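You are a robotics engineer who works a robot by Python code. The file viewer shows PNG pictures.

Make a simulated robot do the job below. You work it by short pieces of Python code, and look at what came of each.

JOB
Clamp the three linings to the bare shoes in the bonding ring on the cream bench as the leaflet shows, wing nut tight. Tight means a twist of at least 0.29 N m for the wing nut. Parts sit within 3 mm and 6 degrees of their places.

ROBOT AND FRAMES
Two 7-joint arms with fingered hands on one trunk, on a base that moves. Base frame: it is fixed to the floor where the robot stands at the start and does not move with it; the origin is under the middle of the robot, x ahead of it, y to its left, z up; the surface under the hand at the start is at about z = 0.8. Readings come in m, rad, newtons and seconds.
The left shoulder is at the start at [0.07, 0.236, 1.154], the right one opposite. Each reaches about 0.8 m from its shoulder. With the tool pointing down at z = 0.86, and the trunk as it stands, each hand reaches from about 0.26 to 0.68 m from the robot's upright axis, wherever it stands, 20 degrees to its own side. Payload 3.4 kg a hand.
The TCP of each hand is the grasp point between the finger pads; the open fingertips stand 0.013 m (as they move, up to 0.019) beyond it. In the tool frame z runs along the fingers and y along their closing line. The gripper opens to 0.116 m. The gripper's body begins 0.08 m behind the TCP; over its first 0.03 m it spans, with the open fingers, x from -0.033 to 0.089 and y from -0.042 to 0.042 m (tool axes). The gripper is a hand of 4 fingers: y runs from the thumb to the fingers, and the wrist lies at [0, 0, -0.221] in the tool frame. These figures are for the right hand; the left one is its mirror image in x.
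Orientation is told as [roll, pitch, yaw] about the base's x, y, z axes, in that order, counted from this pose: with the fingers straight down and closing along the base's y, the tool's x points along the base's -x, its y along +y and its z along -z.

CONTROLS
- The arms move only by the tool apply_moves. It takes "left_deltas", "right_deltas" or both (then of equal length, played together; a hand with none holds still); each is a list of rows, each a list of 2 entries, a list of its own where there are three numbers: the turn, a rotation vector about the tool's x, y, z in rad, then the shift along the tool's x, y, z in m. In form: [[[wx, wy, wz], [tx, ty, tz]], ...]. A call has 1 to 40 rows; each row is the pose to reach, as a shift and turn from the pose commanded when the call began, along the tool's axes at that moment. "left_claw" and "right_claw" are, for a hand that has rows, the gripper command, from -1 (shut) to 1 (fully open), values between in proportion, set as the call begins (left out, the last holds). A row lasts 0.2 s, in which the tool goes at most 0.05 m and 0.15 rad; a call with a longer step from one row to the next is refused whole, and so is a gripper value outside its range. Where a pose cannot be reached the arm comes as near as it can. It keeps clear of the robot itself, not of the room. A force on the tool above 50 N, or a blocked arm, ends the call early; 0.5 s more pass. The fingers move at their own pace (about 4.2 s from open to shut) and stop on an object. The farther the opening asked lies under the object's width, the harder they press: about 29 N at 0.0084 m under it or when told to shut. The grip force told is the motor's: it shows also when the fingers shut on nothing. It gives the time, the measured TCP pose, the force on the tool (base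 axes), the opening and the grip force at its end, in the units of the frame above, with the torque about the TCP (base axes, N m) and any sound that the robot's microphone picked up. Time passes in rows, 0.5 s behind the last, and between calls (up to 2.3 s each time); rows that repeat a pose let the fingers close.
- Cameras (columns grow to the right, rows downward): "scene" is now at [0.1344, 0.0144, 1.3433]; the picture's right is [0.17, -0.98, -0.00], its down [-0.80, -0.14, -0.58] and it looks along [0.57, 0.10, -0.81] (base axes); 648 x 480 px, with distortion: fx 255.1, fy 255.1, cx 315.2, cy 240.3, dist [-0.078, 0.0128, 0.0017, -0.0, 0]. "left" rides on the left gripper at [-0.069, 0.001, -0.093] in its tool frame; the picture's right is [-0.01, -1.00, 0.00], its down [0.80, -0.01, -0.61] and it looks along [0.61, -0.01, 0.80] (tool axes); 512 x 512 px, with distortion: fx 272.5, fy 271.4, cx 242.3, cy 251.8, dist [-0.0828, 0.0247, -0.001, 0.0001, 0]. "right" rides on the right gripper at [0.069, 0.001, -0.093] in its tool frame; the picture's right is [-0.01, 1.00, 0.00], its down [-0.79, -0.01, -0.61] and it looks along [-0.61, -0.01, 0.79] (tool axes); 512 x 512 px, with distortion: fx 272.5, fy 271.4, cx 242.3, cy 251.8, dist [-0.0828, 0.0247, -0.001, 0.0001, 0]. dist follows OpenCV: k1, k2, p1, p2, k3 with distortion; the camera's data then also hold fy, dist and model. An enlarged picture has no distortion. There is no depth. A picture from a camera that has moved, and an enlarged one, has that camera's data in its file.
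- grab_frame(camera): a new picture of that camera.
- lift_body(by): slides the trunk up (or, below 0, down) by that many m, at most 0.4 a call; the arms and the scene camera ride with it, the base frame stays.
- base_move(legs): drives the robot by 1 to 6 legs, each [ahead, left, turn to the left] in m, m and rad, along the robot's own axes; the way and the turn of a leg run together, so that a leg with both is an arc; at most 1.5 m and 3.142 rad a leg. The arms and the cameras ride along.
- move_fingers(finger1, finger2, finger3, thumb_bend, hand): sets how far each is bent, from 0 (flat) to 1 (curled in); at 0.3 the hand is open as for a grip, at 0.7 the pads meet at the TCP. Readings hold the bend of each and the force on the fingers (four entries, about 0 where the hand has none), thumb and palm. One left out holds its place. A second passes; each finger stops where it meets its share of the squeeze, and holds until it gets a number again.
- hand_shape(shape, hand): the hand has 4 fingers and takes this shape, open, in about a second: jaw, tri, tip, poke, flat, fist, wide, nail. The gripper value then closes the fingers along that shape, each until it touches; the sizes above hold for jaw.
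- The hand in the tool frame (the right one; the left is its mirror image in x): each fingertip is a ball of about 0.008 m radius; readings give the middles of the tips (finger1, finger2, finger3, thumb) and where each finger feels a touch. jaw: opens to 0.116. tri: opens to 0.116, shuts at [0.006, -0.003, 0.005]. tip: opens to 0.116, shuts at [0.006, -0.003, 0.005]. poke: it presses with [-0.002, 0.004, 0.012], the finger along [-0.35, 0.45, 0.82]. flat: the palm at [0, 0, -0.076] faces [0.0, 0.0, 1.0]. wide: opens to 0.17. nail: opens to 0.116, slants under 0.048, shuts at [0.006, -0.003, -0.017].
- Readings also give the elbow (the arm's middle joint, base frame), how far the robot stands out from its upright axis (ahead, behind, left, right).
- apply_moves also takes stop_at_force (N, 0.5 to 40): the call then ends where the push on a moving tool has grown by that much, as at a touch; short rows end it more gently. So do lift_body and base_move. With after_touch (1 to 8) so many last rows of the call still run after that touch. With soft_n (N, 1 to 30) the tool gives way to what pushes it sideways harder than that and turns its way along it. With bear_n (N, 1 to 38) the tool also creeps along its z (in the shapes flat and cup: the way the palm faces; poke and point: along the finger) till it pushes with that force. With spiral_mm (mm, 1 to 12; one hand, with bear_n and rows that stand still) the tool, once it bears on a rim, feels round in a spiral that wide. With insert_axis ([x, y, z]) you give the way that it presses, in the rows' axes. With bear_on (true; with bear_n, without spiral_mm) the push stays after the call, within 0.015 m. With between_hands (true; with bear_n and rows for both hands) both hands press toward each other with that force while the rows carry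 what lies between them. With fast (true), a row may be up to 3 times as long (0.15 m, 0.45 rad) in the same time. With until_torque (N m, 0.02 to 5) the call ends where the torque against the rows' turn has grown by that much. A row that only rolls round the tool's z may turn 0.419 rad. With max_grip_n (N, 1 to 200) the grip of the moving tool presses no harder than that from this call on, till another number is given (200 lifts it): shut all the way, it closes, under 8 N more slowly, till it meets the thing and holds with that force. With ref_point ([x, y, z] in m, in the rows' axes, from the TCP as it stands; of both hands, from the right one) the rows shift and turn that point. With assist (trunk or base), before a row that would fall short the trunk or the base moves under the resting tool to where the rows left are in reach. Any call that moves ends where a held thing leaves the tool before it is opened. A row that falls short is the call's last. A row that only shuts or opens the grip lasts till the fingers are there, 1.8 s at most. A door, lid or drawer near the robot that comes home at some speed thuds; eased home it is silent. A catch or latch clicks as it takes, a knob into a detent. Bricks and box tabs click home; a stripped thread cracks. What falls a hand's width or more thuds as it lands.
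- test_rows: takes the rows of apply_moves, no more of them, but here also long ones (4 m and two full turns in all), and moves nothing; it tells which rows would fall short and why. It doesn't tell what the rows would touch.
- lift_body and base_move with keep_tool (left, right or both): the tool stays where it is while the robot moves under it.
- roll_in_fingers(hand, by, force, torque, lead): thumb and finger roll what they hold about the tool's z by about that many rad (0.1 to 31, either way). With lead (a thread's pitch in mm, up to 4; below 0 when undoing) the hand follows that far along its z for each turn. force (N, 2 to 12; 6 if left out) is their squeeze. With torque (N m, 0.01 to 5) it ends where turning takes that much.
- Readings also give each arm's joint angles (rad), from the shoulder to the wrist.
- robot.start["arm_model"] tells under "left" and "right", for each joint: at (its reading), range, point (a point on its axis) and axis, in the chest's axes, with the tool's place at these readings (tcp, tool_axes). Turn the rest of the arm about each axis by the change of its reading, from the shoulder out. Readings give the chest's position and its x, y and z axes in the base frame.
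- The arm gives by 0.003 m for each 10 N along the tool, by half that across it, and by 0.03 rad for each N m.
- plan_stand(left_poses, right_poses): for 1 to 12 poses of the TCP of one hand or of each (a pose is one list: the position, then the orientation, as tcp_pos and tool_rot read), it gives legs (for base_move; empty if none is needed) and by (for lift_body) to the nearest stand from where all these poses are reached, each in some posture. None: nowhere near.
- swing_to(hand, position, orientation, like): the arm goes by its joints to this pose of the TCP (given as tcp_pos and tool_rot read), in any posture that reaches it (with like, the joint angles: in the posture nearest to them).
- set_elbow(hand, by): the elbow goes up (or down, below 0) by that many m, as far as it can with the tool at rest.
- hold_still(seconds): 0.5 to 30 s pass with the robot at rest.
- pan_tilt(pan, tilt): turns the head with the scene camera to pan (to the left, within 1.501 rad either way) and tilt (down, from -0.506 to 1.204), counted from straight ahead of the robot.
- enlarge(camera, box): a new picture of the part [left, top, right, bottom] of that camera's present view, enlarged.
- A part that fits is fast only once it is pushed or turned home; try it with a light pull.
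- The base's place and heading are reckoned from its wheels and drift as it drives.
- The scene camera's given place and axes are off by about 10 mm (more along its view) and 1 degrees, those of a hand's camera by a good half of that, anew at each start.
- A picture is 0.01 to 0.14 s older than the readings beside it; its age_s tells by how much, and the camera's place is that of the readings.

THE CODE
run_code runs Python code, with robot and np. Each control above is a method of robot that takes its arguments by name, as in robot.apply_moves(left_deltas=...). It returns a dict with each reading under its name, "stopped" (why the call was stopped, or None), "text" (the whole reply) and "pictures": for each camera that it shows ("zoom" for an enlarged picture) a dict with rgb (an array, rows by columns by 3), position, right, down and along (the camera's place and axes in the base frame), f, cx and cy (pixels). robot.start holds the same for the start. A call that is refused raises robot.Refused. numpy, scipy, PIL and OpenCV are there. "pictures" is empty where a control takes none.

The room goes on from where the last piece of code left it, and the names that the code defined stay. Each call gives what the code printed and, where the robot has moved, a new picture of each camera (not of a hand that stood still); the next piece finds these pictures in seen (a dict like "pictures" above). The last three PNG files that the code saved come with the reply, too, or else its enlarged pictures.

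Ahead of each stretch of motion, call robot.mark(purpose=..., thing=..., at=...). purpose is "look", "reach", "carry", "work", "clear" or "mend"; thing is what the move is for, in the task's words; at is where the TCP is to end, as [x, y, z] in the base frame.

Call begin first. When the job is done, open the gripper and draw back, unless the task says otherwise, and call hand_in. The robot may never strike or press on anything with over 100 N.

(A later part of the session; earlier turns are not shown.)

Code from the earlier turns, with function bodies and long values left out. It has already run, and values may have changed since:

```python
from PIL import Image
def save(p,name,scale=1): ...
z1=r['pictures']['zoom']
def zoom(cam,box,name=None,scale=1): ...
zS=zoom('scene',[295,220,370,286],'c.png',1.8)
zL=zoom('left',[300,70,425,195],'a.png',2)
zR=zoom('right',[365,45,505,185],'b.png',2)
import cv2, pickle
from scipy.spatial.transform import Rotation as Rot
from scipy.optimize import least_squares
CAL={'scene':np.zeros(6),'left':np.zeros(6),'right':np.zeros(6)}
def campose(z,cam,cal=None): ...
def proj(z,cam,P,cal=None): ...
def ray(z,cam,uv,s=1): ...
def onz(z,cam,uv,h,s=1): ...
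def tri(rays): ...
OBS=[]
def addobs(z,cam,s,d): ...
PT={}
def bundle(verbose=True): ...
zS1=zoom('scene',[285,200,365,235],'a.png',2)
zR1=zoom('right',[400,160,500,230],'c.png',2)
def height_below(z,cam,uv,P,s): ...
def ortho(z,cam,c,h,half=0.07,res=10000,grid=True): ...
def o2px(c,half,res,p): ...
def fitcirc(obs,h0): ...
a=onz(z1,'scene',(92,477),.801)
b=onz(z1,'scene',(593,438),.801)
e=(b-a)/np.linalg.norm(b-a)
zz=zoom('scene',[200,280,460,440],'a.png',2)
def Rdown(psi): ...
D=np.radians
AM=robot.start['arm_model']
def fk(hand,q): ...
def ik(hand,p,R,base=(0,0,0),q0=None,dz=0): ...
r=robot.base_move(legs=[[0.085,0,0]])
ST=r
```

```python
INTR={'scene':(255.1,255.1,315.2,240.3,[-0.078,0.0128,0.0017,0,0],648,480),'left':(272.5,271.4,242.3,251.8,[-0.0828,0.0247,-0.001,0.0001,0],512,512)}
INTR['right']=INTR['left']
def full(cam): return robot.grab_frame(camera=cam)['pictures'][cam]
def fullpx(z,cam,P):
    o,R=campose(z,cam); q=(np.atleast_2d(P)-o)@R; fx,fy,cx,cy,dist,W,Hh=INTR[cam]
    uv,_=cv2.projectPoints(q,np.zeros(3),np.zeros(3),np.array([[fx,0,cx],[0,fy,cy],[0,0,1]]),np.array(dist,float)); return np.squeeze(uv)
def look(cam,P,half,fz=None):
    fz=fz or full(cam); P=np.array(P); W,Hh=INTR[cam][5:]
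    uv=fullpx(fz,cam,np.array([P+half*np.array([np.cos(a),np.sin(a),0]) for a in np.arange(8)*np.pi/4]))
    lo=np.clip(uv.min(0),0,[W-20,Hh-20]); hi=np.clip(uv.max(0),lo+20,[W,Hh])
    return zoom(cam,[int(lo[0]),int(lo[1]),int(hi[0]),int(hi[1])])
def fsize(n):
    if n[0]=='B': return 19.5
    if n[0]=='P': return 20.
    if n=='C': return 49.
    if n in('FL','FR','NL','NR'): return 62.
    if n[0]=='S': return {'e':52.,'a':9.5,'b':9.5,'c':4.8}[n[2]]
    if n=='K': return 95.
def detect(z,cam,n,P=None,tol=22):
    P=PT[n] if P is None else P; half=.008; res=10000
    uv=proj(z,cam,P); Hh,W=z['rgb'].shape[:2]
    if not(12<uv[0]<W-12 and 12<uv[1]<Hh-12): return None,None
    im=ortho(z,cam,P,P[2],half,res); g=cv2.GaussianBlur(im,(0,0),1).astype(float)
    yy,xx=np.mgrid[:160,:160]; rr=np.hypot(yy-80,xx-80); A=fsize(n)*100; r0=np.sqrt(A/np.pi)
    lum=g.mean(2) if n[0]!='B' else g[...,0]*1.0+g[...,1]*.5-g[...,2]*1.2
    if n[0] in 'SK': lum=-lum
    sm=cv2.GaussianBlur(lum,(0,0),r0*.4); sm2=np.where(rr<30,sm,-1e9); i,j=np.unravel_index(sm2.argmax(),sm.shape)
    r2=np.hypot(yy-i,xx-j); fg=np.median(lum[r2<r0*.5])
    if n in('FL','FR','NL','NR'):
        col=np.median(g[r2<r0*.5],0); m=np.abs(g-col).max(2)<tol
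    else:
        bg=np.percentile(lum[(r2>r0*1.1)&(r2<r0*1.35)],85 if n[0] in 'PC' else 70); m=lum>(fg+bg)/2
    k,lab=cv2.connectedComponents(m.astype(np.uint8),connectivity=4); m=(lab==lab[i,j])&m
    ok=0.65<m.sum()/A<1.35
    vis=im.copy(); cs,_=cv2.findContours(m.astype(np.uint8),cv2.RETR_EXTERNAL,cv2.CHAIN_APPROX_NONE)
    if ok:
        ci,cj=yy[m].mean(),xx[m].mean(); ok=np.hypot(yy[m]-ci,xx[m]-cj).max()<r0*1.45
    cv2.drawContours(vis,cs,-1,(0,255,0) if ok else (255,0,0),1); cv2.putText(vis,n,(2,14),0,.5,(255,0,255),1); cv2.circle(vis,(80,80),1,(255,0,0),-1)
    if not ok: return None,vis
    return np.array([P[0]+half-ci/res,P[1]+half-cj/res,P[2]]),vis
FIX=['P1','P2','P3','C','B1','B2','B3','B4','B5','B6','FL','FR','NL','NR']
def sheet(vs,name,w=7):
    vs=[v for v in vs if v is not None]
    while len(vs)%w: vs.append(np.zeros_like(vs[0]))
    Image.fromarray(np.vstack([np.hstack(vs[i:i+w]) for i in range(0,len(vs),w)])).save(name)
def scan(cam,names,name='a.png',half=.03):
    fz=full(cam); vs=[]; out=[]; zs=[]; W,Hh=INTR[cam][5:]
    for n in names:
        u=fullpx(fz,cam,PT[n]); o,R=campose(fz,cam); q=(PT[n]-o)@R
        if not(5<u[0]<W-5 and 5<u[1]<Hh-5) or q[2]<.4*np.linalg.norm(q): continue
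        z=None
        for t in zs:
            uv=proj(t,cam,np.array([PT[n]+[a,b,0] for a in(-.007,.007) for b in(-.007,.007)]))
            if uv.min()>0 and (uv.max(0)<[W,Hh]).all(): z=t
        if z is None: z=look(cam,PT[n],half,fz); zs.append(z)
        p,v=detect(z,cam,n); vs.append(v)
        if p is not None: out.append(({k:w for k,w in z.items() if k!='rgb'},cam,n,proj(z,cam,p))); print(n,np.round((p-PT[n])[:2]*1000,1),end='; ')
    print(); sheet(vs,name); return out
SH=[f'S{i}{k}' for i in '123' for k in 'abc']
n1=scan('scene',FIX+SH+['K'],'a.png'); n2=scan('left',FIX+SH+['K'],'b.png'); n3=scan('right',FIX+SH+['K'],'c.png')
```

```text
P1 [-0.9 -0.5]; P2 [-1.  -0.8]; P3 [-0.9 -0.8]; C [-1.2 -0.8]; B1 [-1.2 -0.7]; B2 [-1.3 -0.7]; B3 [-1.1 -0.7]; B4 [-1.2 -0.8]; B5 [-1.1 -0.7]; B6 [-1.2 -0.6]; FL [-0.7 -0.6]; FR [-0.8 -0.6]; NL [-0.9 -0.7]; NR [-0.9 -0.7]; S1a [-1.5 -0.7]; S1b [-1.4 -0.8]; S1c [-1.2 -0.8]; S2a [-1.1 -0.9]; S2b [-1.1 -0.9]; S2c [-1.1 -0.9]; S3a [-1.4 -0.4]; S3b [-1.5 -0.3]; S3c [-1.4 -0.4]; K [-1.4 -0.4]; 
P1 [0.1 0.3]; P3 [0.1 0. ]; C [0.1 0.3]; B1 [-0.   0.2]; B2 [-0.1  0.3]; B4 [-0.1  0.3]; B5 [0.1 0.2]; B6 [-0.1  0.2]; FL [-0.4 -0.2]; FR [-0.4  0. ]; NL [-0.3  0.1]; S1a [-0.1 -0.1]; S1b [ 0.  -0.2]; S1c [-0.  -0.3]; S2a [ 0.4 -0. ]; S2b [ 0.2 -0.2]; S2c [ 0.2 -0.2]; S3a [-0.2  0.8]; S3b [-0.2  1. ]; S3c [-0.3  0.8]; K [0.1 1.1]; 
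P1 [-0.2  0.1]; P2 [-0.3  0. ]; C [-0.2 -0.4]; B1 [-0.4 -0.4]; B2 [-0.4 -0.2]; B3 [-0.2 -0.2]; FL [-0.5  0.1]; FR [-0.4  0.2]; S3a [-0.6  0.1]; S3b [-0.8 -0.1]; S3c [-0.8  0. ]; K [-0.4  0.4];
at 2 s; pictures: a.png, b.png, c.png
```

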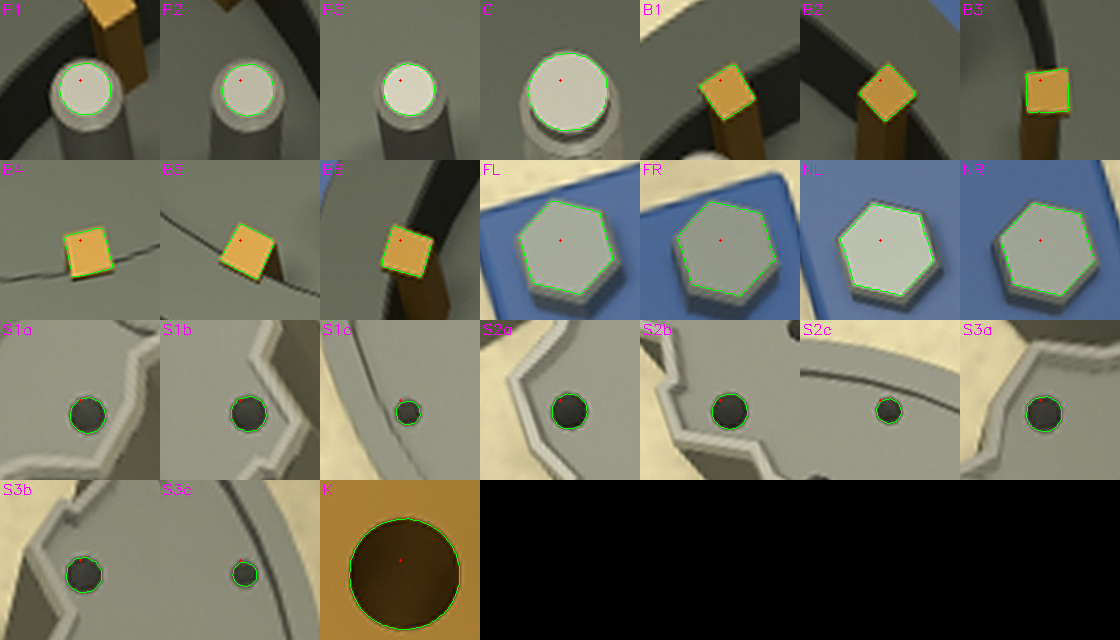

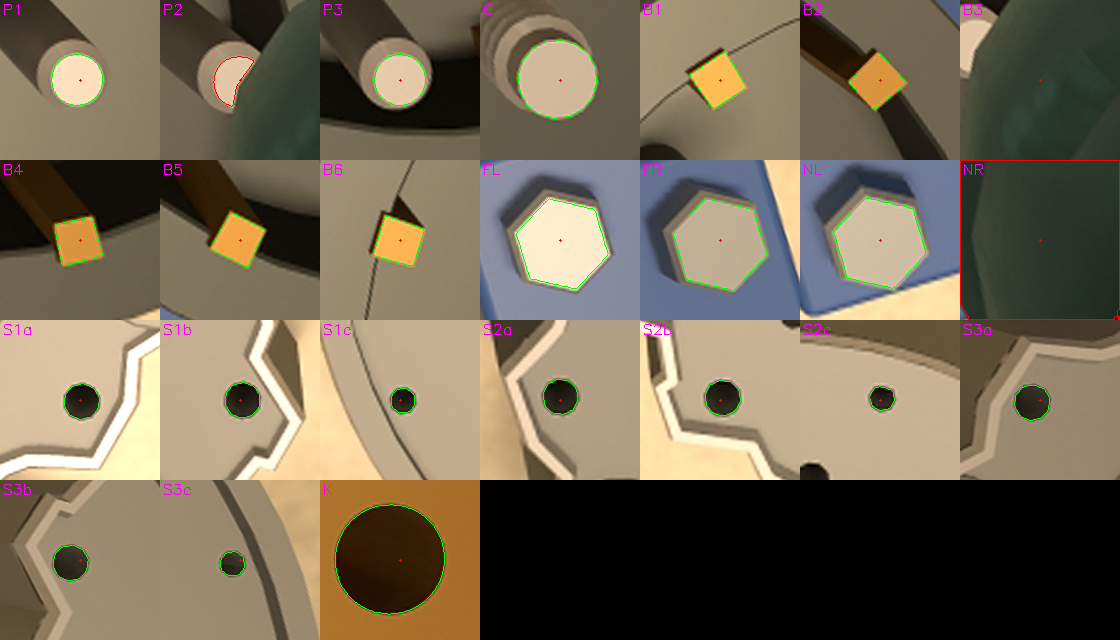

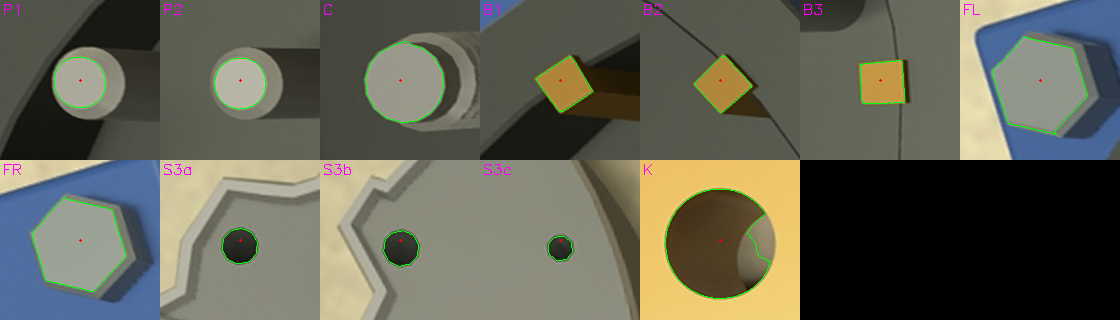

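```python
def vkey(z,cam): return (cam,)+tuple(np.round(z['position'],4))+tuple(np.round(z['along'],3))
PRE={vkey(o[0],o[1]) for o in OBS}
# replace hand-picked by automatic on old pictures
old=[]
for z,cam in [(zS,'scene'),(zL,'left'),(zR,'right')]:
    for n in FIX:
        p,v=detect(z,cam,n)
        if p is not None: old.append(({k:w for k,w in z.items() if k!='rgb'},cam,n,proj(z,cam,p)))
OBS=[o for o in OBS if o[2] not in FIX]+old+n1+n2+[o for o in n3 if o[2]!='K']
VO={}
def nomR(z):
    R=np.array([z['right'],z['down'],z['along']]).T; U,_,Vt=np.linalg.svd(R); return U@Vt
def campose(z,cam,cal=None,usevo=True):
    c=(cal or CAL)[cam]+(VO.get(vkey(z,cam),0) if usevo else 0); R=nomR(z)
    return np.array(z['position'])+R@c[:3], R@Rot.from_rotvec(c[3:6]).as_matrix()
GROUPS=[['P1','P2','P3'],['B%d'%i for i in range(1,7)],['FL','FR','NL','NR'],SH,['S1e','S2e','S3e'],['L1a','L1b','L2a','L2b','L3a','L3b']]
def bundle(show=None):
    names=sorted({o[2] for o in OBS}); keys=sorted({vkey(o[0],o[1]) for o in OBS}); cams=['scene','left','right']
    for n in names:
        if n not in PT: PT[n]=tri([ray(o[0],o[1],o[3]) for o in OBS if o[2]==n])[0]
    ip=np.array([names.index(o[2]) for o in OBS]); iv=np.array([keys.index(vkey(o[0],o[1])) for o in OBS]); ic=np.array([cams.index(o[1]) for o in OBS])
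    Rn=np.array([nomR(o[0]) for o in OBS]); on=np.array([o[0]['position'] for o in OBS]); F=np.array([o[0]['f'] for o in OBS])
    xy=np.array([(o[3]-[o[0]['cx'],o[0]['cy']])/o[0]['f'] for o in OBS]); nv=len(keys)
    sv=np.array([([.0007]*3+[.0012]*3) if k in PRE else ([.0004]*3+[.0012]*3) for k in keys])
    x0=np.r_[np.concatenate([CAL[c] for c in cams]),np.concatenate([VO.get(k,np.zeros(6)) for k in keys]),np.concatenate([PT[n] for n in names])]
    sc=np.array([k*np.array([.006,.006,.01,.011,.011,.011]) for k in(1,.55,.55)])
    gi=[[names.index(n) for n in g if n in names] for g in GROUPS]
    def un(x): return x[:18].reshape(3,6),x[18:18+6*nv].reshape(nv,6),x[18+6*nv:].reshape(-1,3)
    def f(x):
        cal,vo,pt=un(x); c=cal[ic]+vo[iv]
        q=Rot.from_rotvec(-c[:,3:]).apply(np.einsum('nij,ni->nj',Rn,pt[ip]-on)-c[:,:3])
        e=(q[:,:2]/q[:,2:]-xy)/np.hypot(.4/F,.00005/np.linalg.norm(q,axis=1))[:,None]
        return np.r_[e.ravel(),(cal/sc).ravel(),(vo/sv).ravel(),np.concatenate([(pt[g,2]-pt[g,2].mean())/.00005 for g in gi])]
    s=least_squares(f,x0,x_scale=0.001); cal,vo,pt=un(s.x)
    CAL.update(dict(zip(cams,cal))); VO.update(dict(zip(keys,vo))); PT.update(dict(zip(names,pt)))
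    e=np.linalg.norm(s.fun[:2*len(OBS)].reshape(-1,2),axis=1); sd=np.sqrt(np.diag(np.linalg.inv(s.jac.T@s.jac)))
    print('rms',np.sqrt(np.mean(e**2)/2),'worst',[(int(i),OBS[i][1],OBS[i][2],round(e[i],1)) for i in np.argsort(-e)[:4]])
    for i,c in enumerate(cams): print(c,np.round(CAL[c]*1000,1),'+-',np.round(sd[6*i:6*i+6]*1000,1))
    print('view offsets rms',np.round(1000*np.sqrt((vo**2).mean(0)),2))
    for n in (names if show is None else show): print(n,PT[n],end='; ')
bundle()
```

```text
rms 0.6090435420514851 worst [(5, 'left', 'L1a', np.float64(6.4)), (0, 'scene', 'L1a', np.float64(3.0)), (10, 'right', 'L1a', np.float64(2.8)), (14, 'scene', 'L3b', np.float64(2.2))]
scene [-8.4 -4.2 -7.2 -9.  -5.4 -5.8] +- [2.5 2.7 3.3 1.1 2.1 2.7]
left [ 3.3 -1.3 -0.2 -8.8  4.9  8.5] +- [2.5 2.8 2.9 1.1 2.2 2.6]
right [ 0.7 -1.4 -0.8  9.4  1.6 -2.5] +- [2.5 2.6 2.9 1.2 2.1 2.7]
view offsets rms [0.34 0.18 0.24 0.27 0.34 0.13]
B1 [0.5146 0.0763 0.8327]; B2 [0.5069 0.01   0.8327]; B3 [ 0.4748 -0.0038  0.8327]; B4 [0.4212 0.036  0.8327]; B5 [0.4253 0.0707 0.8327]; B6 [0.4866 0.0972 0.8327]; C [0.4716 0.0477 0.8695]; FL [0.5121 0.1235 0.8118]; FR [0.5474 0.0072 0.8118]; K [ 0.5033 -0.1239  0.8337]; L1a [0.5798 0.1766 0.8198]; L1b [0.5672 0.1177 0.8198]; L2a [0.568  0.094  0.8198]; L2b [0.6077 0.0489 0.8198]; L3a [ 0.5115 -0.0593  0.8198]; L3b [ 0.4552 -0.0801  0.8198]; N [0.6083 0.0109 0.8117]; NL [0.3958 0.0883 0.8118]; NR [ 0.431  -0.028   0.8118]; P1 [0.4996 0.0776 0.8437]; P2 [0.4834 0.0086 0.8437]; P3 [0.4318 0.057  0.8437]; S1a [0.5381 0.2269 0.8182]; S1b [0.4988 0.226  0.8182]; S1c [0.4988 0.2368 0.8182]; S1e [0.5525 0.2196 0.8195]; S2a [0.4083 0.1795 0.8182]; S2b [0.4333 0.2098 0.8182]; S2c [0.4416 0.2027 0.8182]; S2e [0.3935 0.1735 0.8194]; S3a [ 0.5744 -0.0745  0.8182];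 S3b [ 0.6136 -0.0762  0.8182]; S3c [ 0.6129 -0.087   0.8182]; S3e [ 0.5605 -0.0663  0.8194];
at 2 s; pictures: none, as the robot has not moved
```

```python
from scipy.spatial.transform import Slerp
R0=np.diag([-1.,1,-1])
def pose(hand,s=None):
    s=s or ST; return np.array(s[hand+'_tcp_pos']),Rot.from_euler('xyz',s[hand+'_tool_rot']).as_matrix()@R0
def claw(w): return float(np.clip(2*w/0.116-1,-1,1))
def show(hand,r=None):
    r=r or ST
    print('t',r['time'],'stopped:',r['stopped'])
    for k in ['tcp_pos','tool_rot','contact_force','wrist_torque','opening','grasp_force','finger forces','fingertips','joint angles']: print(' ',k,r[hand+'_'+k])
    for l in r['text'].split('\n'):
        if not l.startswith(('left_','right_','time','trunk','robot x','stands','chest','head')): print('  >',l)
def mkrows(hand,wps,step=.035,astep=.13,ease=True,hold=0):
    p0,Ra=pose(hand); P=[p0]+[np.array(w[0],float) for w in wps]; Rs=[Ra]
    for w in wps: Rs.append(Rs[-1] if w[1] is None else w[1])
    L=[0]
    for i in range(len(wps)): L.append(L[-1]+max(np.linalg.norm(P[i+1]-P[i])/(wps[i][2] if len(wps[i])>2 else step),Rot.from_matrix(Rs[i].T@Rs[i+1]).magnitude()/astep,1e-3))
    T=L[-1]
    if ease and T>2:
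        n=int(np.ceil(T))+2; w=np.ones(n); w[[0,-1]]=.33; w[[1,-2]]=.72
    else: n=int(np.ceil(T)); w=np.ones(n)
    s=np.minimum(np.cumsum(w)/w.sum()*T,T); sl=Slerp(L,Rot.from_matrix(Rs)); rows=[]
    for t in s:
        p=np.array([np.interp(t,L,[q[k] for q in P]) for k in range(3)]); R=sl(t).as_matrix()
        rows.append([Rot.from_matrix(Ra.T@R).as_rotvec().tolist(),(Ra.T@(p-p0)).tolist()])
    return rows+[rows[-1]]*hold
def go(hand,wps,w=None,step=.035,astep=.13,ease=True,hold=0,quiet=False,**kw):
    global ST
    rows=mkrows(hand,wps,step,astep,ease,hold); kw[hand+'_deltas']=rows
    if w is not None: kw[hand+'_claw']=claw(w)
    ST=robot.apply_moves(**kw)
    if not quiet: show(hand)
    return ST
def test(hand,wps): print(robot.test_rows(**{hand+'_deltas':mkrows(hand,wps)})['text'])
RL=0.0509
def lining(k,approx):
    a,b=PT[k+'a'],PT[k+'b']; t=(b-a)[:2]; c=np.linalg.norm(t); n=np.array([t[1],-t[0]])/c
    if n@[np.cos(D(approx)),np.sin(D(approx))]<0: n=-n
    m=(a+b)/2; m[:2]+=n*(RL-np.sqrt(RL**2-c*c/4)); return m,np.degrees(np.arctan2(n[1],n[0]))
m,a=lining('L2',41); print(m,a)
Rg=Rdown(D(a-90)); tgt=m-Rg@np.array([-.006,-.003,0]); tgt[2]=0.90
test('left',[(tgt,Rg)])
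robot.mark(purpose='reach',thing='first lining',at=[float(tgt[0]),float(tgt[1]),0.82])
ST=robot.hand_shape(shape='tip',hand='left'); show('left')
go('left',[(tgt,Rg)],w=.026);
```

```text
[0.5952 0.078  0.8198] 41.41491598076761
every row is in reach
left fingertips at the last pose, as now bent (base frame): [[0.655, 0.114, 0.895], [0.63, 0.142, 0.895], [0.531, 0.055, 0.895], [0.556, 0.027, 0.895]]
t 2.8 stopped: None
  tcp_pos [0.6007, 0.2404, 1.1415]
  tool_rot [0.0, 0.002, 0.001]
  contact_force [-0.4, -0.1, -0.5]
  wrist_torque [0.0, -0.04, 0.0]
  opening 0.1161
  grasp_force 0.0
  finger forces [0.1, 0.1, 0.1, 0.1, 0.0, 0.0]
  fingertips [[-0.0185, 0.0659, 0.0046], [0.019, 0.0657, 0.0056], [0.0181, -0.0656, 0.0049], [-0.0188, -0.0661, 0.0054]]
  joint angles [1.892, 0.702, -1.381, 1.328, -1.414, 2.012, -0.885]
t 6.2 stopped: None
  tcp_pos [0.5912, 0.0827, 0.9008]
  tool_rot [-0.004, -0.002, -0.85]
  contact_force [0.5, 0.2, -0.4]
  wrist_torque [0.0, -0.04, -0.03]
  opening 0.0254
  grasp_force 0.0
  finger forces [0.0, 0.0, 0.1, 0.0, 0.0, 0.0]
  fingertips [[-0.0192, 0.0209, 0.0045], [0.0189, 0.0212, 0.0052], [0.0184, -0.0215, 0.0056], [-0.0185, -0.0209, 0.0051]]
  joint angles [1.56, 0.456, -1.649, 1.499, -1.576, 1.485, -1.375]
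  > left joints allow a turn about the tool's z of: [1.571, -4.363]
at 6 s; pictures: scene, left
```

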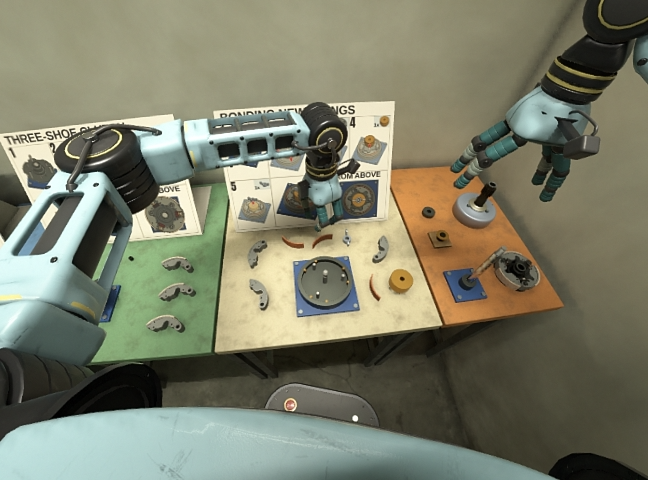

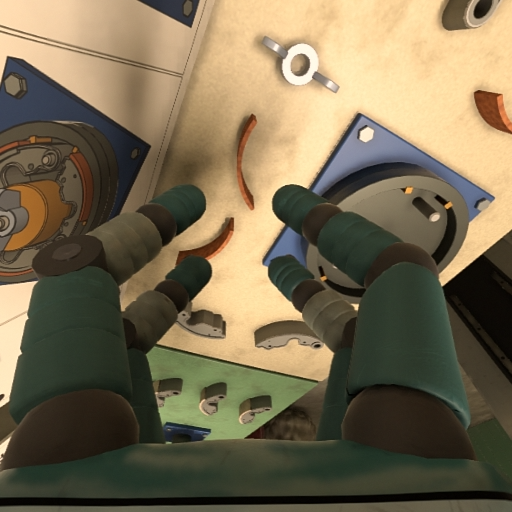

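```python
n1=scan('left',FIX+SH,'a.png')
zl=look('left',m+[0,0,0],.045); save(zl,'b.png',2)
zs=look('scene',pose('left')[0],.07); save(zs,'c.png',2)
print((proj(zl,'left',[PT['L2a'],PT['L2b'],PT['L1b'],PT['N']])+.5)*2-.5)
```

```text
P2 [-1.3 -0.1]; B2 [-1.5 -0.1]; B3 [-1.3 -0.1]; B6 [-1.3 -0.5]; FR [-1.7 -0.2]; NR [-1.1  0.1]; S1a [-1.6 -1.2]; S1b [-1.5 -1. ]; S1c [-1.4 -1.3]; S2a [-0.6 -1.1]; S2b [-0.8 -1.3]; 
[[ 615.1026  897.2672]
 [ 631.7508  229.7123]
 [ 466.1303 1053.0431]
 [ 971.0282 -220.4899]]
at 6 s; pictures: a.png, b.png, c.png
```

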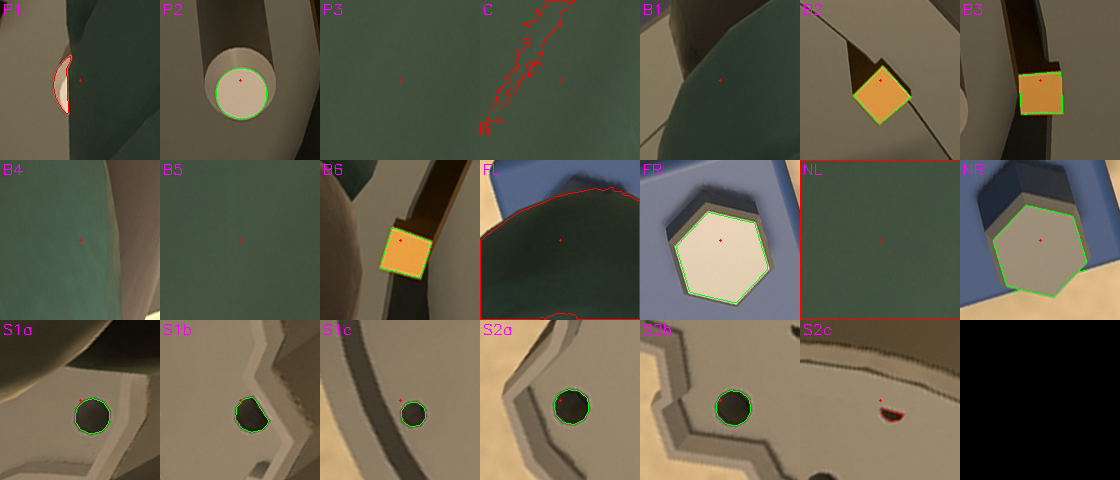

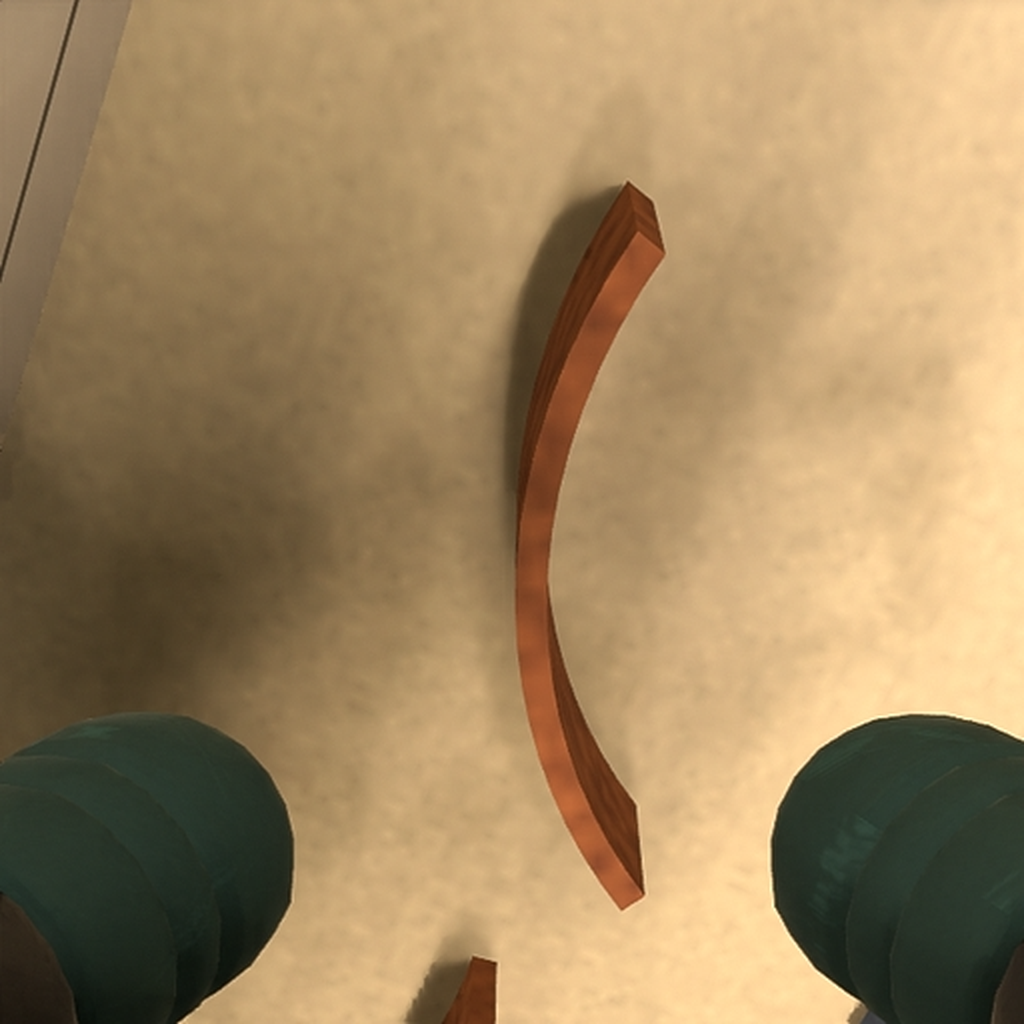

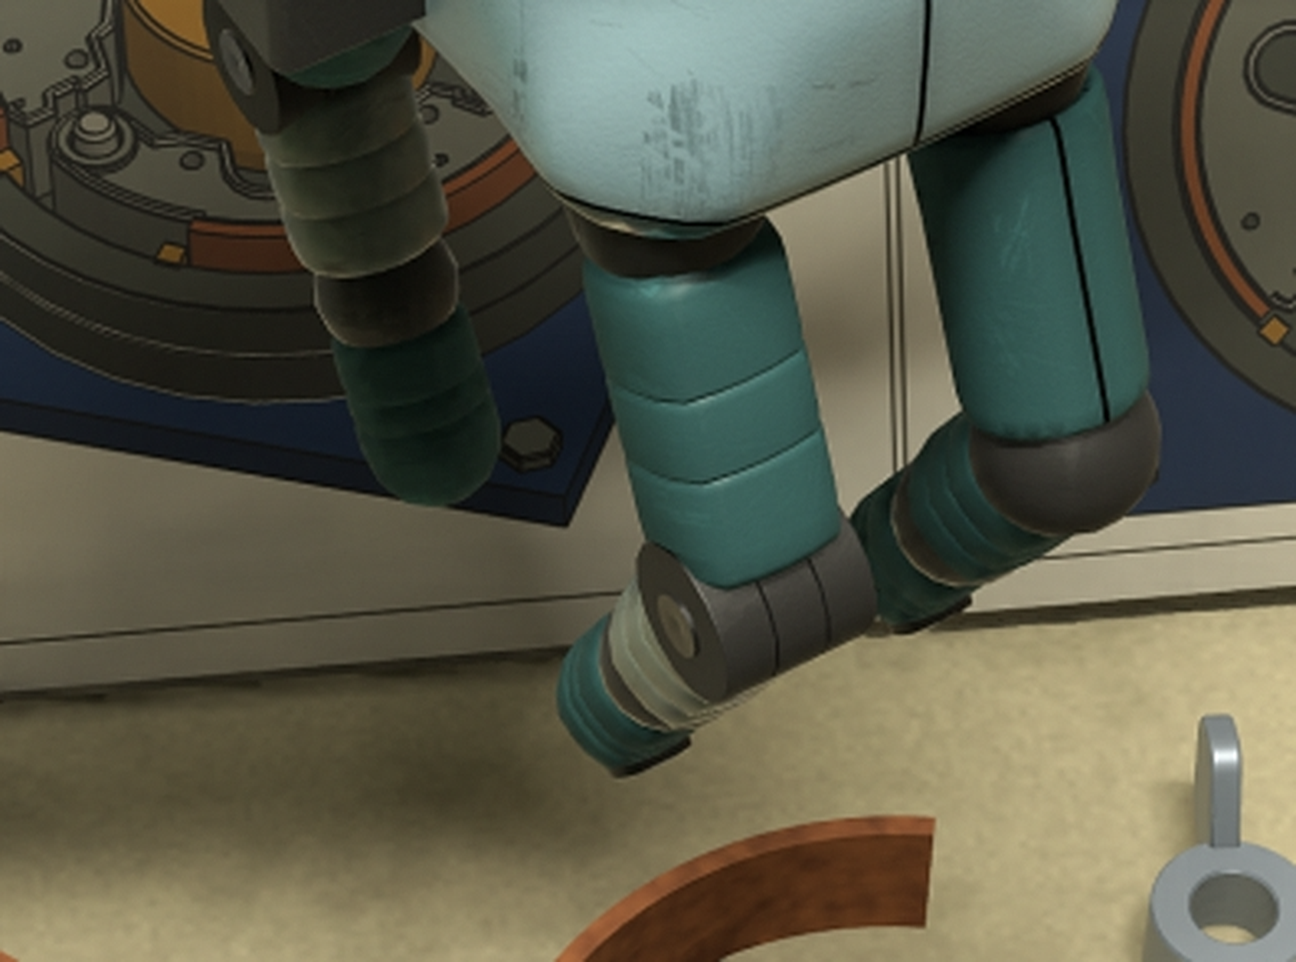

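```python
OBS=[o for o in OBS if not(o[1]=='left' and o[2]=='L1a')]+[o for o in n1 if o[2] not in('S1b','NR')]
addobs(zl,'left',2,dict(L2a=(633,902),L2b=(651,242)))
bundle(['C','L2a','L2b','P1'])
def tips(hand,s=None):
    s=s or ST; p,R=pose(hand,s); return np.array(s[hand+'_fingertips'])@R.T+p
def overlay(z,cam,name,balls=(),lines=(),s=2,r=.008):
    im=cv2.resize(z['rgb'],None,fx=s,fy=s,interpolation=cv2.INTER_CUBIC); o,R=campose(z,cam); L=[(l,(0,255,0)) for l in lines]
    for b in balls:
        d=(b-o)/np.linalg.norm(b-o); u=np.cross(d,[0.3,.5,.8]); u/=np.linalg.norm(u); v=np.cross(d,u); a=np.linspace(0,2*np.pi,60)
        L.append((b+r*(np.outer(np.cos(a),u)+np.outer(np.sin(a),v)),(255,0,0)))
    for l,c in L: cv2.polylines(im,[np.round(((proj(z,cam,l)+.5)*s-.5)*16).astype(np.int32)],False,c,1,cv2.LINE_AA,4)
    if name: Image.fromarray(im).save(name)
    return im
T=tips('left')
overlay(zoom('left',[150,160,340,310]),'left','a.png',T)
overlay(zs,'scene','b.png',T)
overlay(look('right',pose('left')[0],.06),'right','c.png',T)
```

```text
rms 0.39764576524718726 worst [(6, 'left', 'L2a', np.float64(2.3)), (25, 'right', 'L3b', np.float64(2.3)), (13, 'scene', 'L3b', np.float64(2.1)), (15, 'scene', 'S3e', np.float64(1.1))]
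scene [-10.9  -3.5  -8.2  -9.1  -5.1  -6.2] +- [1.1 1.8 2.5 1.1 2.  2.7]
left [ 0.4 -1.   0.2 -9.1  5.9  8.4] +- [1.  1.9 2.4 0.9 2.  2.5]
right [ 2.3 -1.8 -1.4  9.7  0.8 -3. ] +- [1.1 1.9 2.5 1.2 2.1 2.6]
view offsets rms [0.31 0.22 0.28 0.49 0.24 0.13]
C [0.4708 0.0498 0.8686]; L2a [0.5674 0.0961 0.8186]; L2b [0.6074 0.0511 0.8187]; P1 [0.4988 0.0797 0.8427];
at 6 s; pictures: a.png, b.png, c.png
```

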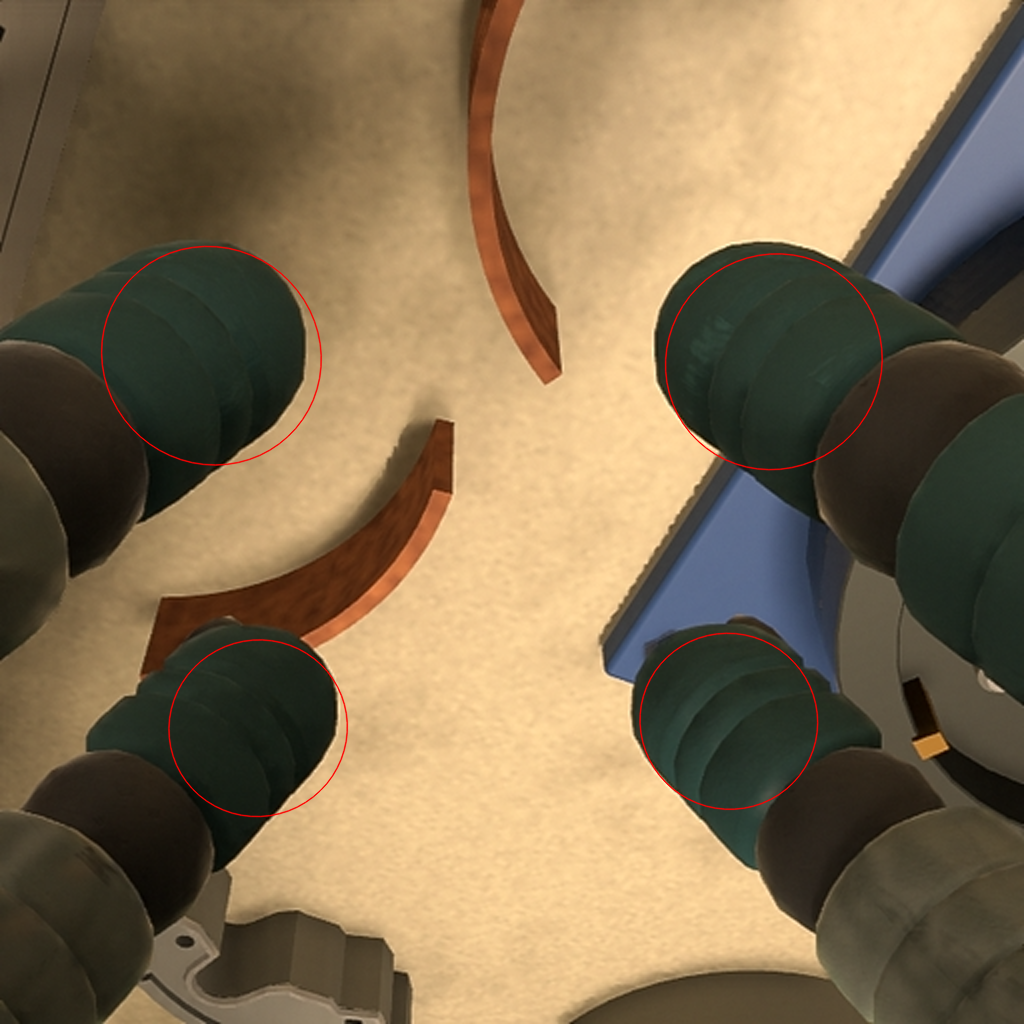

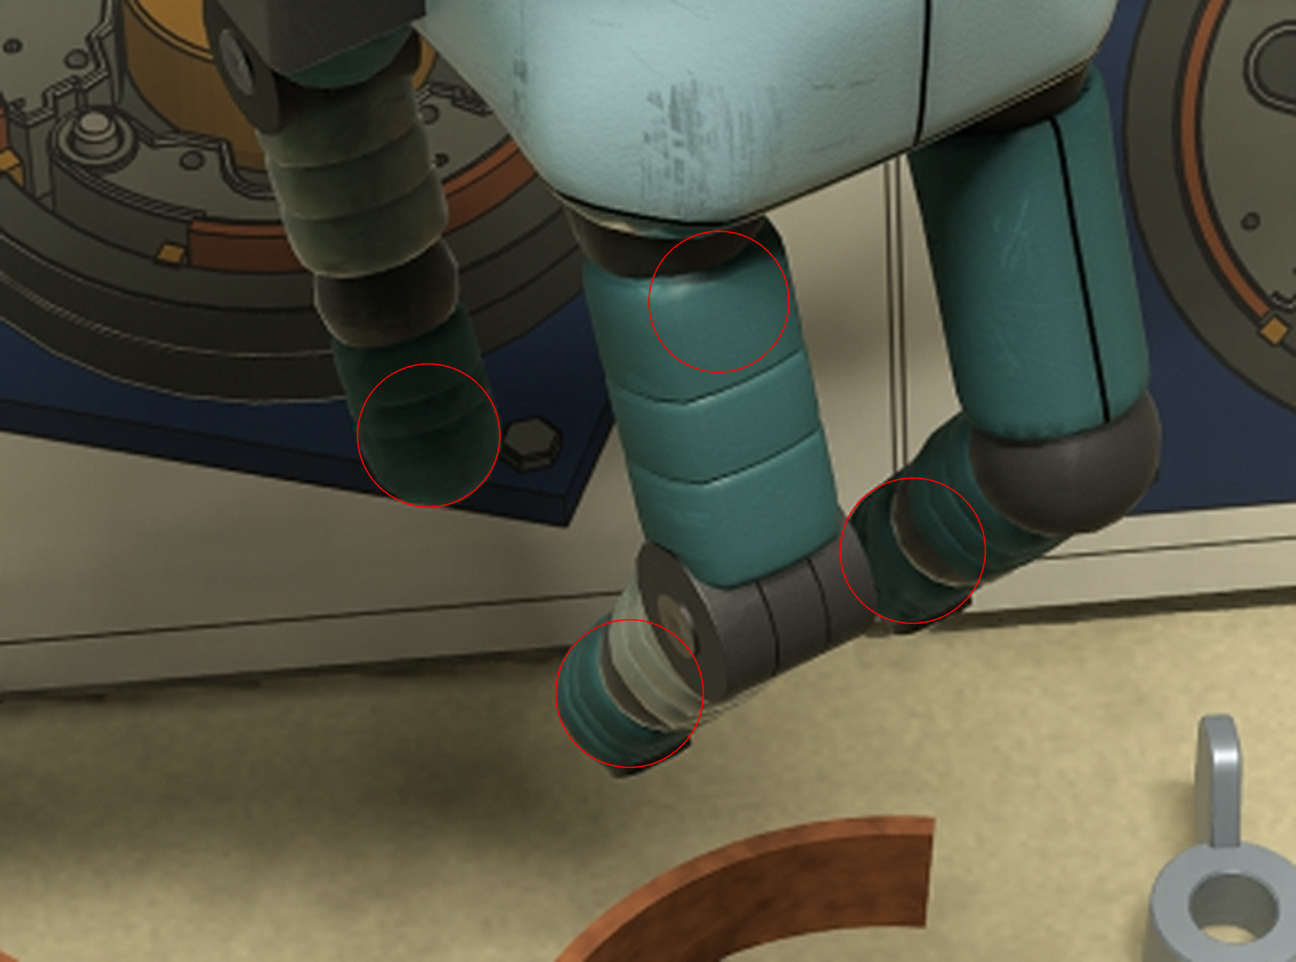

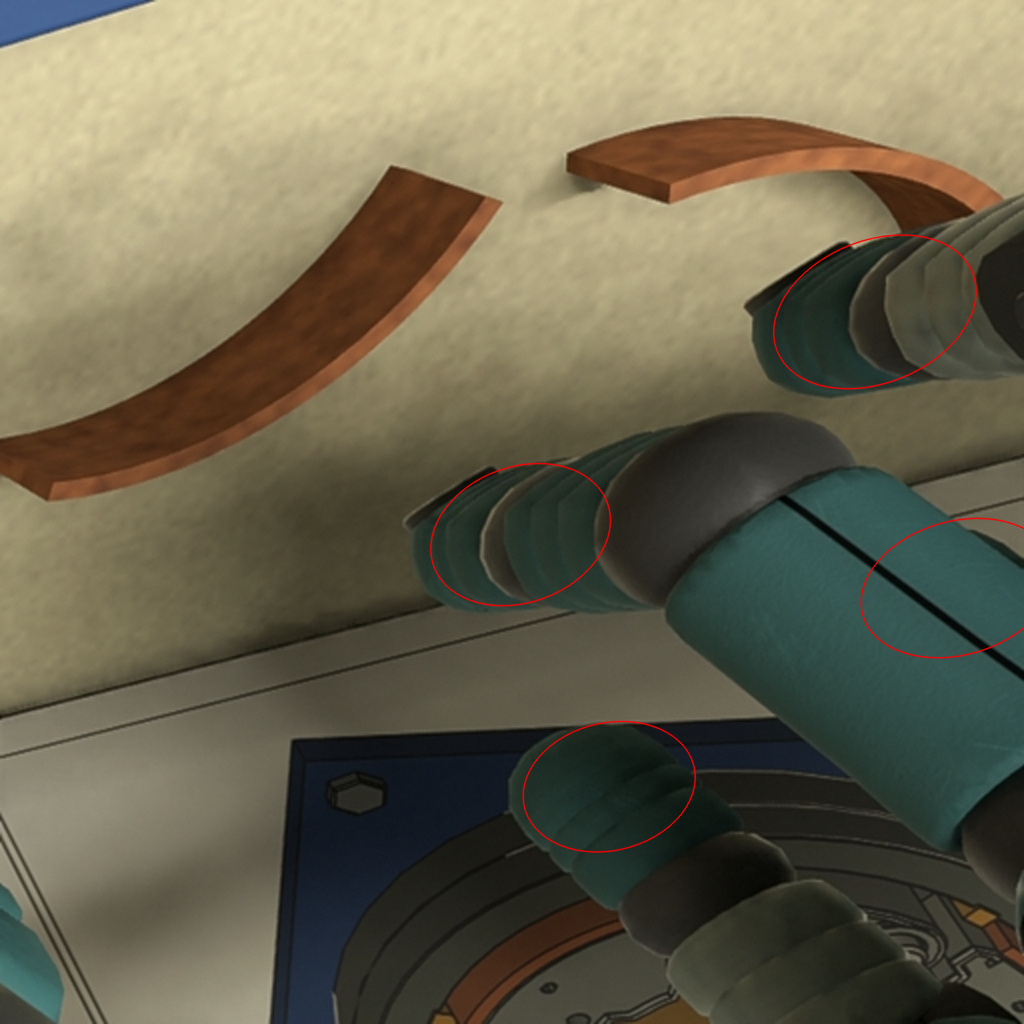

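```python
SIL=[]
def strip(z): return {k:w for k,w in z.items() if k!='rgb'}
def addsil(z,cam,hand,s,d,loc):
    p,R=pose(hand); T=np.array(loc)@R.T+p
    for i,pts in d.items():
        for uv in pts: SIL.append((strip(z),cam,T[i],(np.array(uv,float)+.5)/s-.5,cam==hand))
y=.0211; loc=[[-.019,y,.005],[.019,y,.005],[.019,-y,.005],[-.019,-y,.005]]
za=zoom('left',[150,160,340,310]); zc=look('right',pose('left')[0],.06)
def bundle(show=None):
    names=sorted({o[2] for o in OBS}); keys=sorted({vkey(o[0],o[1]) for o in OBS+SIL}); cams=['scene','left','right']
    for n in names:
        if n not in PT: PT[n]=tri([ray(o[0],o[1],o[3]) for o in OBS if o[2]==n])[0]
    def prep(O): return (np.array([keys.index(vkey(o[0],o[1])) for o in O]),np.array([cams.index(o[1]) for o in O]),np.array([nomR(o[0]) for o in O]),np.array([o[0]['position'] for o in O]),np.array([(o[3]-[o[0]['cx'],o[0]['cy']])/o[0]['f'] for o in O]))
    ip=np.array([names.index(o[2]) for o in OBS]); F=np.array([o[0]['f'] for o in OBS]); iv,ic,Rn,on,xy=prep(OBS); nv=len(keys)
    iv2,ic2,Rn2,on2,xy2=prep(SIL); B=np.array([o[2] for o in SIL]); own=np.array([o[4] for o in SIL]); d2=np.c_[xy2,np.ones(len(SIL))]; d2/=np.linalg.norm(d2,axis=1)[:,None]
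    sv=np.array([([.0007]*3+[.0012]*3) if k in PRE else ([.0004]*3+[.001]*3) for k in keys])
    x0=np.r_[np.concatenate([CAL[c] for c in cams]),np.concatenate([VO.get(k,np.zeros(6)) for k in keys]),np.concatenate([PT[n] for n in names])]
    sc=np.array([k*np.array([.006,.006,.01,.011,.011,.011]) for k in(1,.55,.55)])
    gi=[[names.index(n) for n in g if n in names] for g in GROUPS]
    def un(x): return x[:18].reshape(3,6),x[18:18+6*nv].reshape(nv,6),x[18+6*nv:].reshape(-1,3)
    def f(x):
        cal,vo,pt=un(x); c=cal[ic]+vo[iv]
        q=Rot.from_rotvec(-c[:,3:]).apply(np.einsum('nij,ni->nj',Rn,pt[ip]-on)-c[:,:3])
        e=(q[:,:2]/q[:,2:]-xy)/np.hypot(.3/F,.00004/np.linalg.norm(q,axis=1))[:,None]
        c=cal[ic2]+vo[iv2]*(~own)[:,None]
        q=Rot.from_rotvec(-c[:,3:]).apply(np.einsum('nij,ni->nj',Rn2,B-on2)-c[:,:3])
        e2=(np.linalg.norm(np.cross(q,d2),axis=1)-.008)/np.where(own,.0005,.001)
        return np.r_[e.ravel(),e2,(cal/sc).ravel(),(vo/sv).ravel(),np.concatenate([(pt[g,2]-pt[g,2].mean())/.00005 for g in gi])]
    s=least_squares(f,x0,x_scale=0.001); cal,vo,pt=un(s.x)
    CAL.update(dict(zip(cams,cal))); VO.update(dict(zip(keys,vo))); PT.update(dict(zip(names,pt)))
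    e=np.linalg.norm(s.fun[:2*len(OBS)].reshape(-1,2),axis=1); sd=np.sqrt(np.diag(np.linalg.inv(s.jac.T@s.jac)))
    print('rms',np.sqrt(np.mean(e**2)/2),'sil',np.sqrt(np.mean(s.fun[2*len(OBS):][:len(SIL)]**2)),'worst',[(int(i),OBS[i][1],OBS[i][2],float(round(e[i],1))) for i in np.argsort(-e)[:4]])
    for i,c in enumerate(cams): print(c,np.round(CAL[c]*1000,1),'+-',np.round(sd[6*i:6*i+6]*1000,1))
    print('view offsets rms',np.round(1000*np.sqrt((vo**2).mean(0)),2))
    for n in (names if show is None else show): print(n,PT[n],end='; ')
    print()
addsil(za,'left','left',2,{0:[(305,350),(280,275),(215,242),(275,415)],3:[(655,345),(690,268),(765,242),(690,425)],1:[(337,705),(305,640),(320,750)],2:[(632,700),(660,640),(645,755)]},loc)
addsil(zc,'right','left',2,{3:[(412,555),(430,595),(480,612)],2:[(752,330),(775,375),(830,396)],0:[(508,785),(545,738),(600,723)]},loc)
addsil(zs,'scene','left',2,{1:[(428,505),(499,435),(360,450)],2:[(557,690),(575,745)]},loc)
n1=scan('scene',FIX,'x.png'); n2=scan('right',FIX,'x.png'); OBS+=n1+n2
bundle(['C','L2a','L2b','P1','B1'])
T=np.array(loc)@pose('left')[1].T+pose('left')[0]
overlay(za,'left','a.png',T); overlay(zs,'scene','b.png',T); overlay(zc,'right','c.png',T)
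print('table',height_below(zl,'left',(629,182),onz(zl,'left',(639,232),PT['L2b'][2],2),2),height_below(zR1,'right',(466,447),PT['L1b'],2),height_below(zS1,'scene',(548,581),PT['L2a'],2))
```

```text
P1 [ 0. -0.]; P2 [ 0.1 -0. ]; P3 [ 0.1 -0. ]; C [ 0.1 -0. ]; B1 [0. 0.]; B2 [0. 0.]; B3 [ 0.1 -0. ]; B4 [ 0.1 -0. ]; B5 [ 0.1 -0. ]; B6 [0.1 0. ]; FL [0.1 0.1]; FR [0.1 0.1]; NL [ 0.1 -0. ]; NR [ 0.1 -0. ]; 
P1 [ 0.7 -0.8]; P2 [ 0.7 -0.7]; C [ 0.7 -0.8]; B1 [ 0.7 -0.8]; B2 [ 0.7 -0.7]; B3 [ 0.7 -0.6]; FL [ 0.7 -0.8]; FR [ 0.6 -0.7]; 
rms 0.4938728261611197 sil 0.7746780273943523 worst [(6, 'left', 'L2a', 3.0), (25, 'right', 'L3b', 3.0), (13, 'scene', 'L3b', 2.9), (15, 'scene', 'S3e', 1.4)]
scene [-11.5  -4.   -9.5  -9.3  -3.9  -4.8] +- [0.9 0.6 1.  0.8 1.5 1.9]
left [ 1.3  0.3 -0.8 -9.2  4.8  9.8] +- [0.3 0.2 0.6 0.7 1.5 1.8]
right [ 2.5 -2.  -3.6  9.7 -0.1 -1.5] +- [0.7 0.7 0.9 0.9 1.5 1.9]
view offsets rms [0.34 0.22 0.34 0.45 0.32 0.13]
C [0.47   0.0497 0.8704]; L2a [0.5667 0.0958 0.8204]; L2b [0.6065 0.0507 0.8205]; P1 [0.4981 0.0796 0.8445]; B1 [0.5132 0.0783 0.8335]; 
table [0.6078 0.0508 0.8007] [0.5661 0.1195 0.801 ] [0.5667 0.0957 0.8006]
at 6 s; pictures: a.png, b.png, c.png
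```

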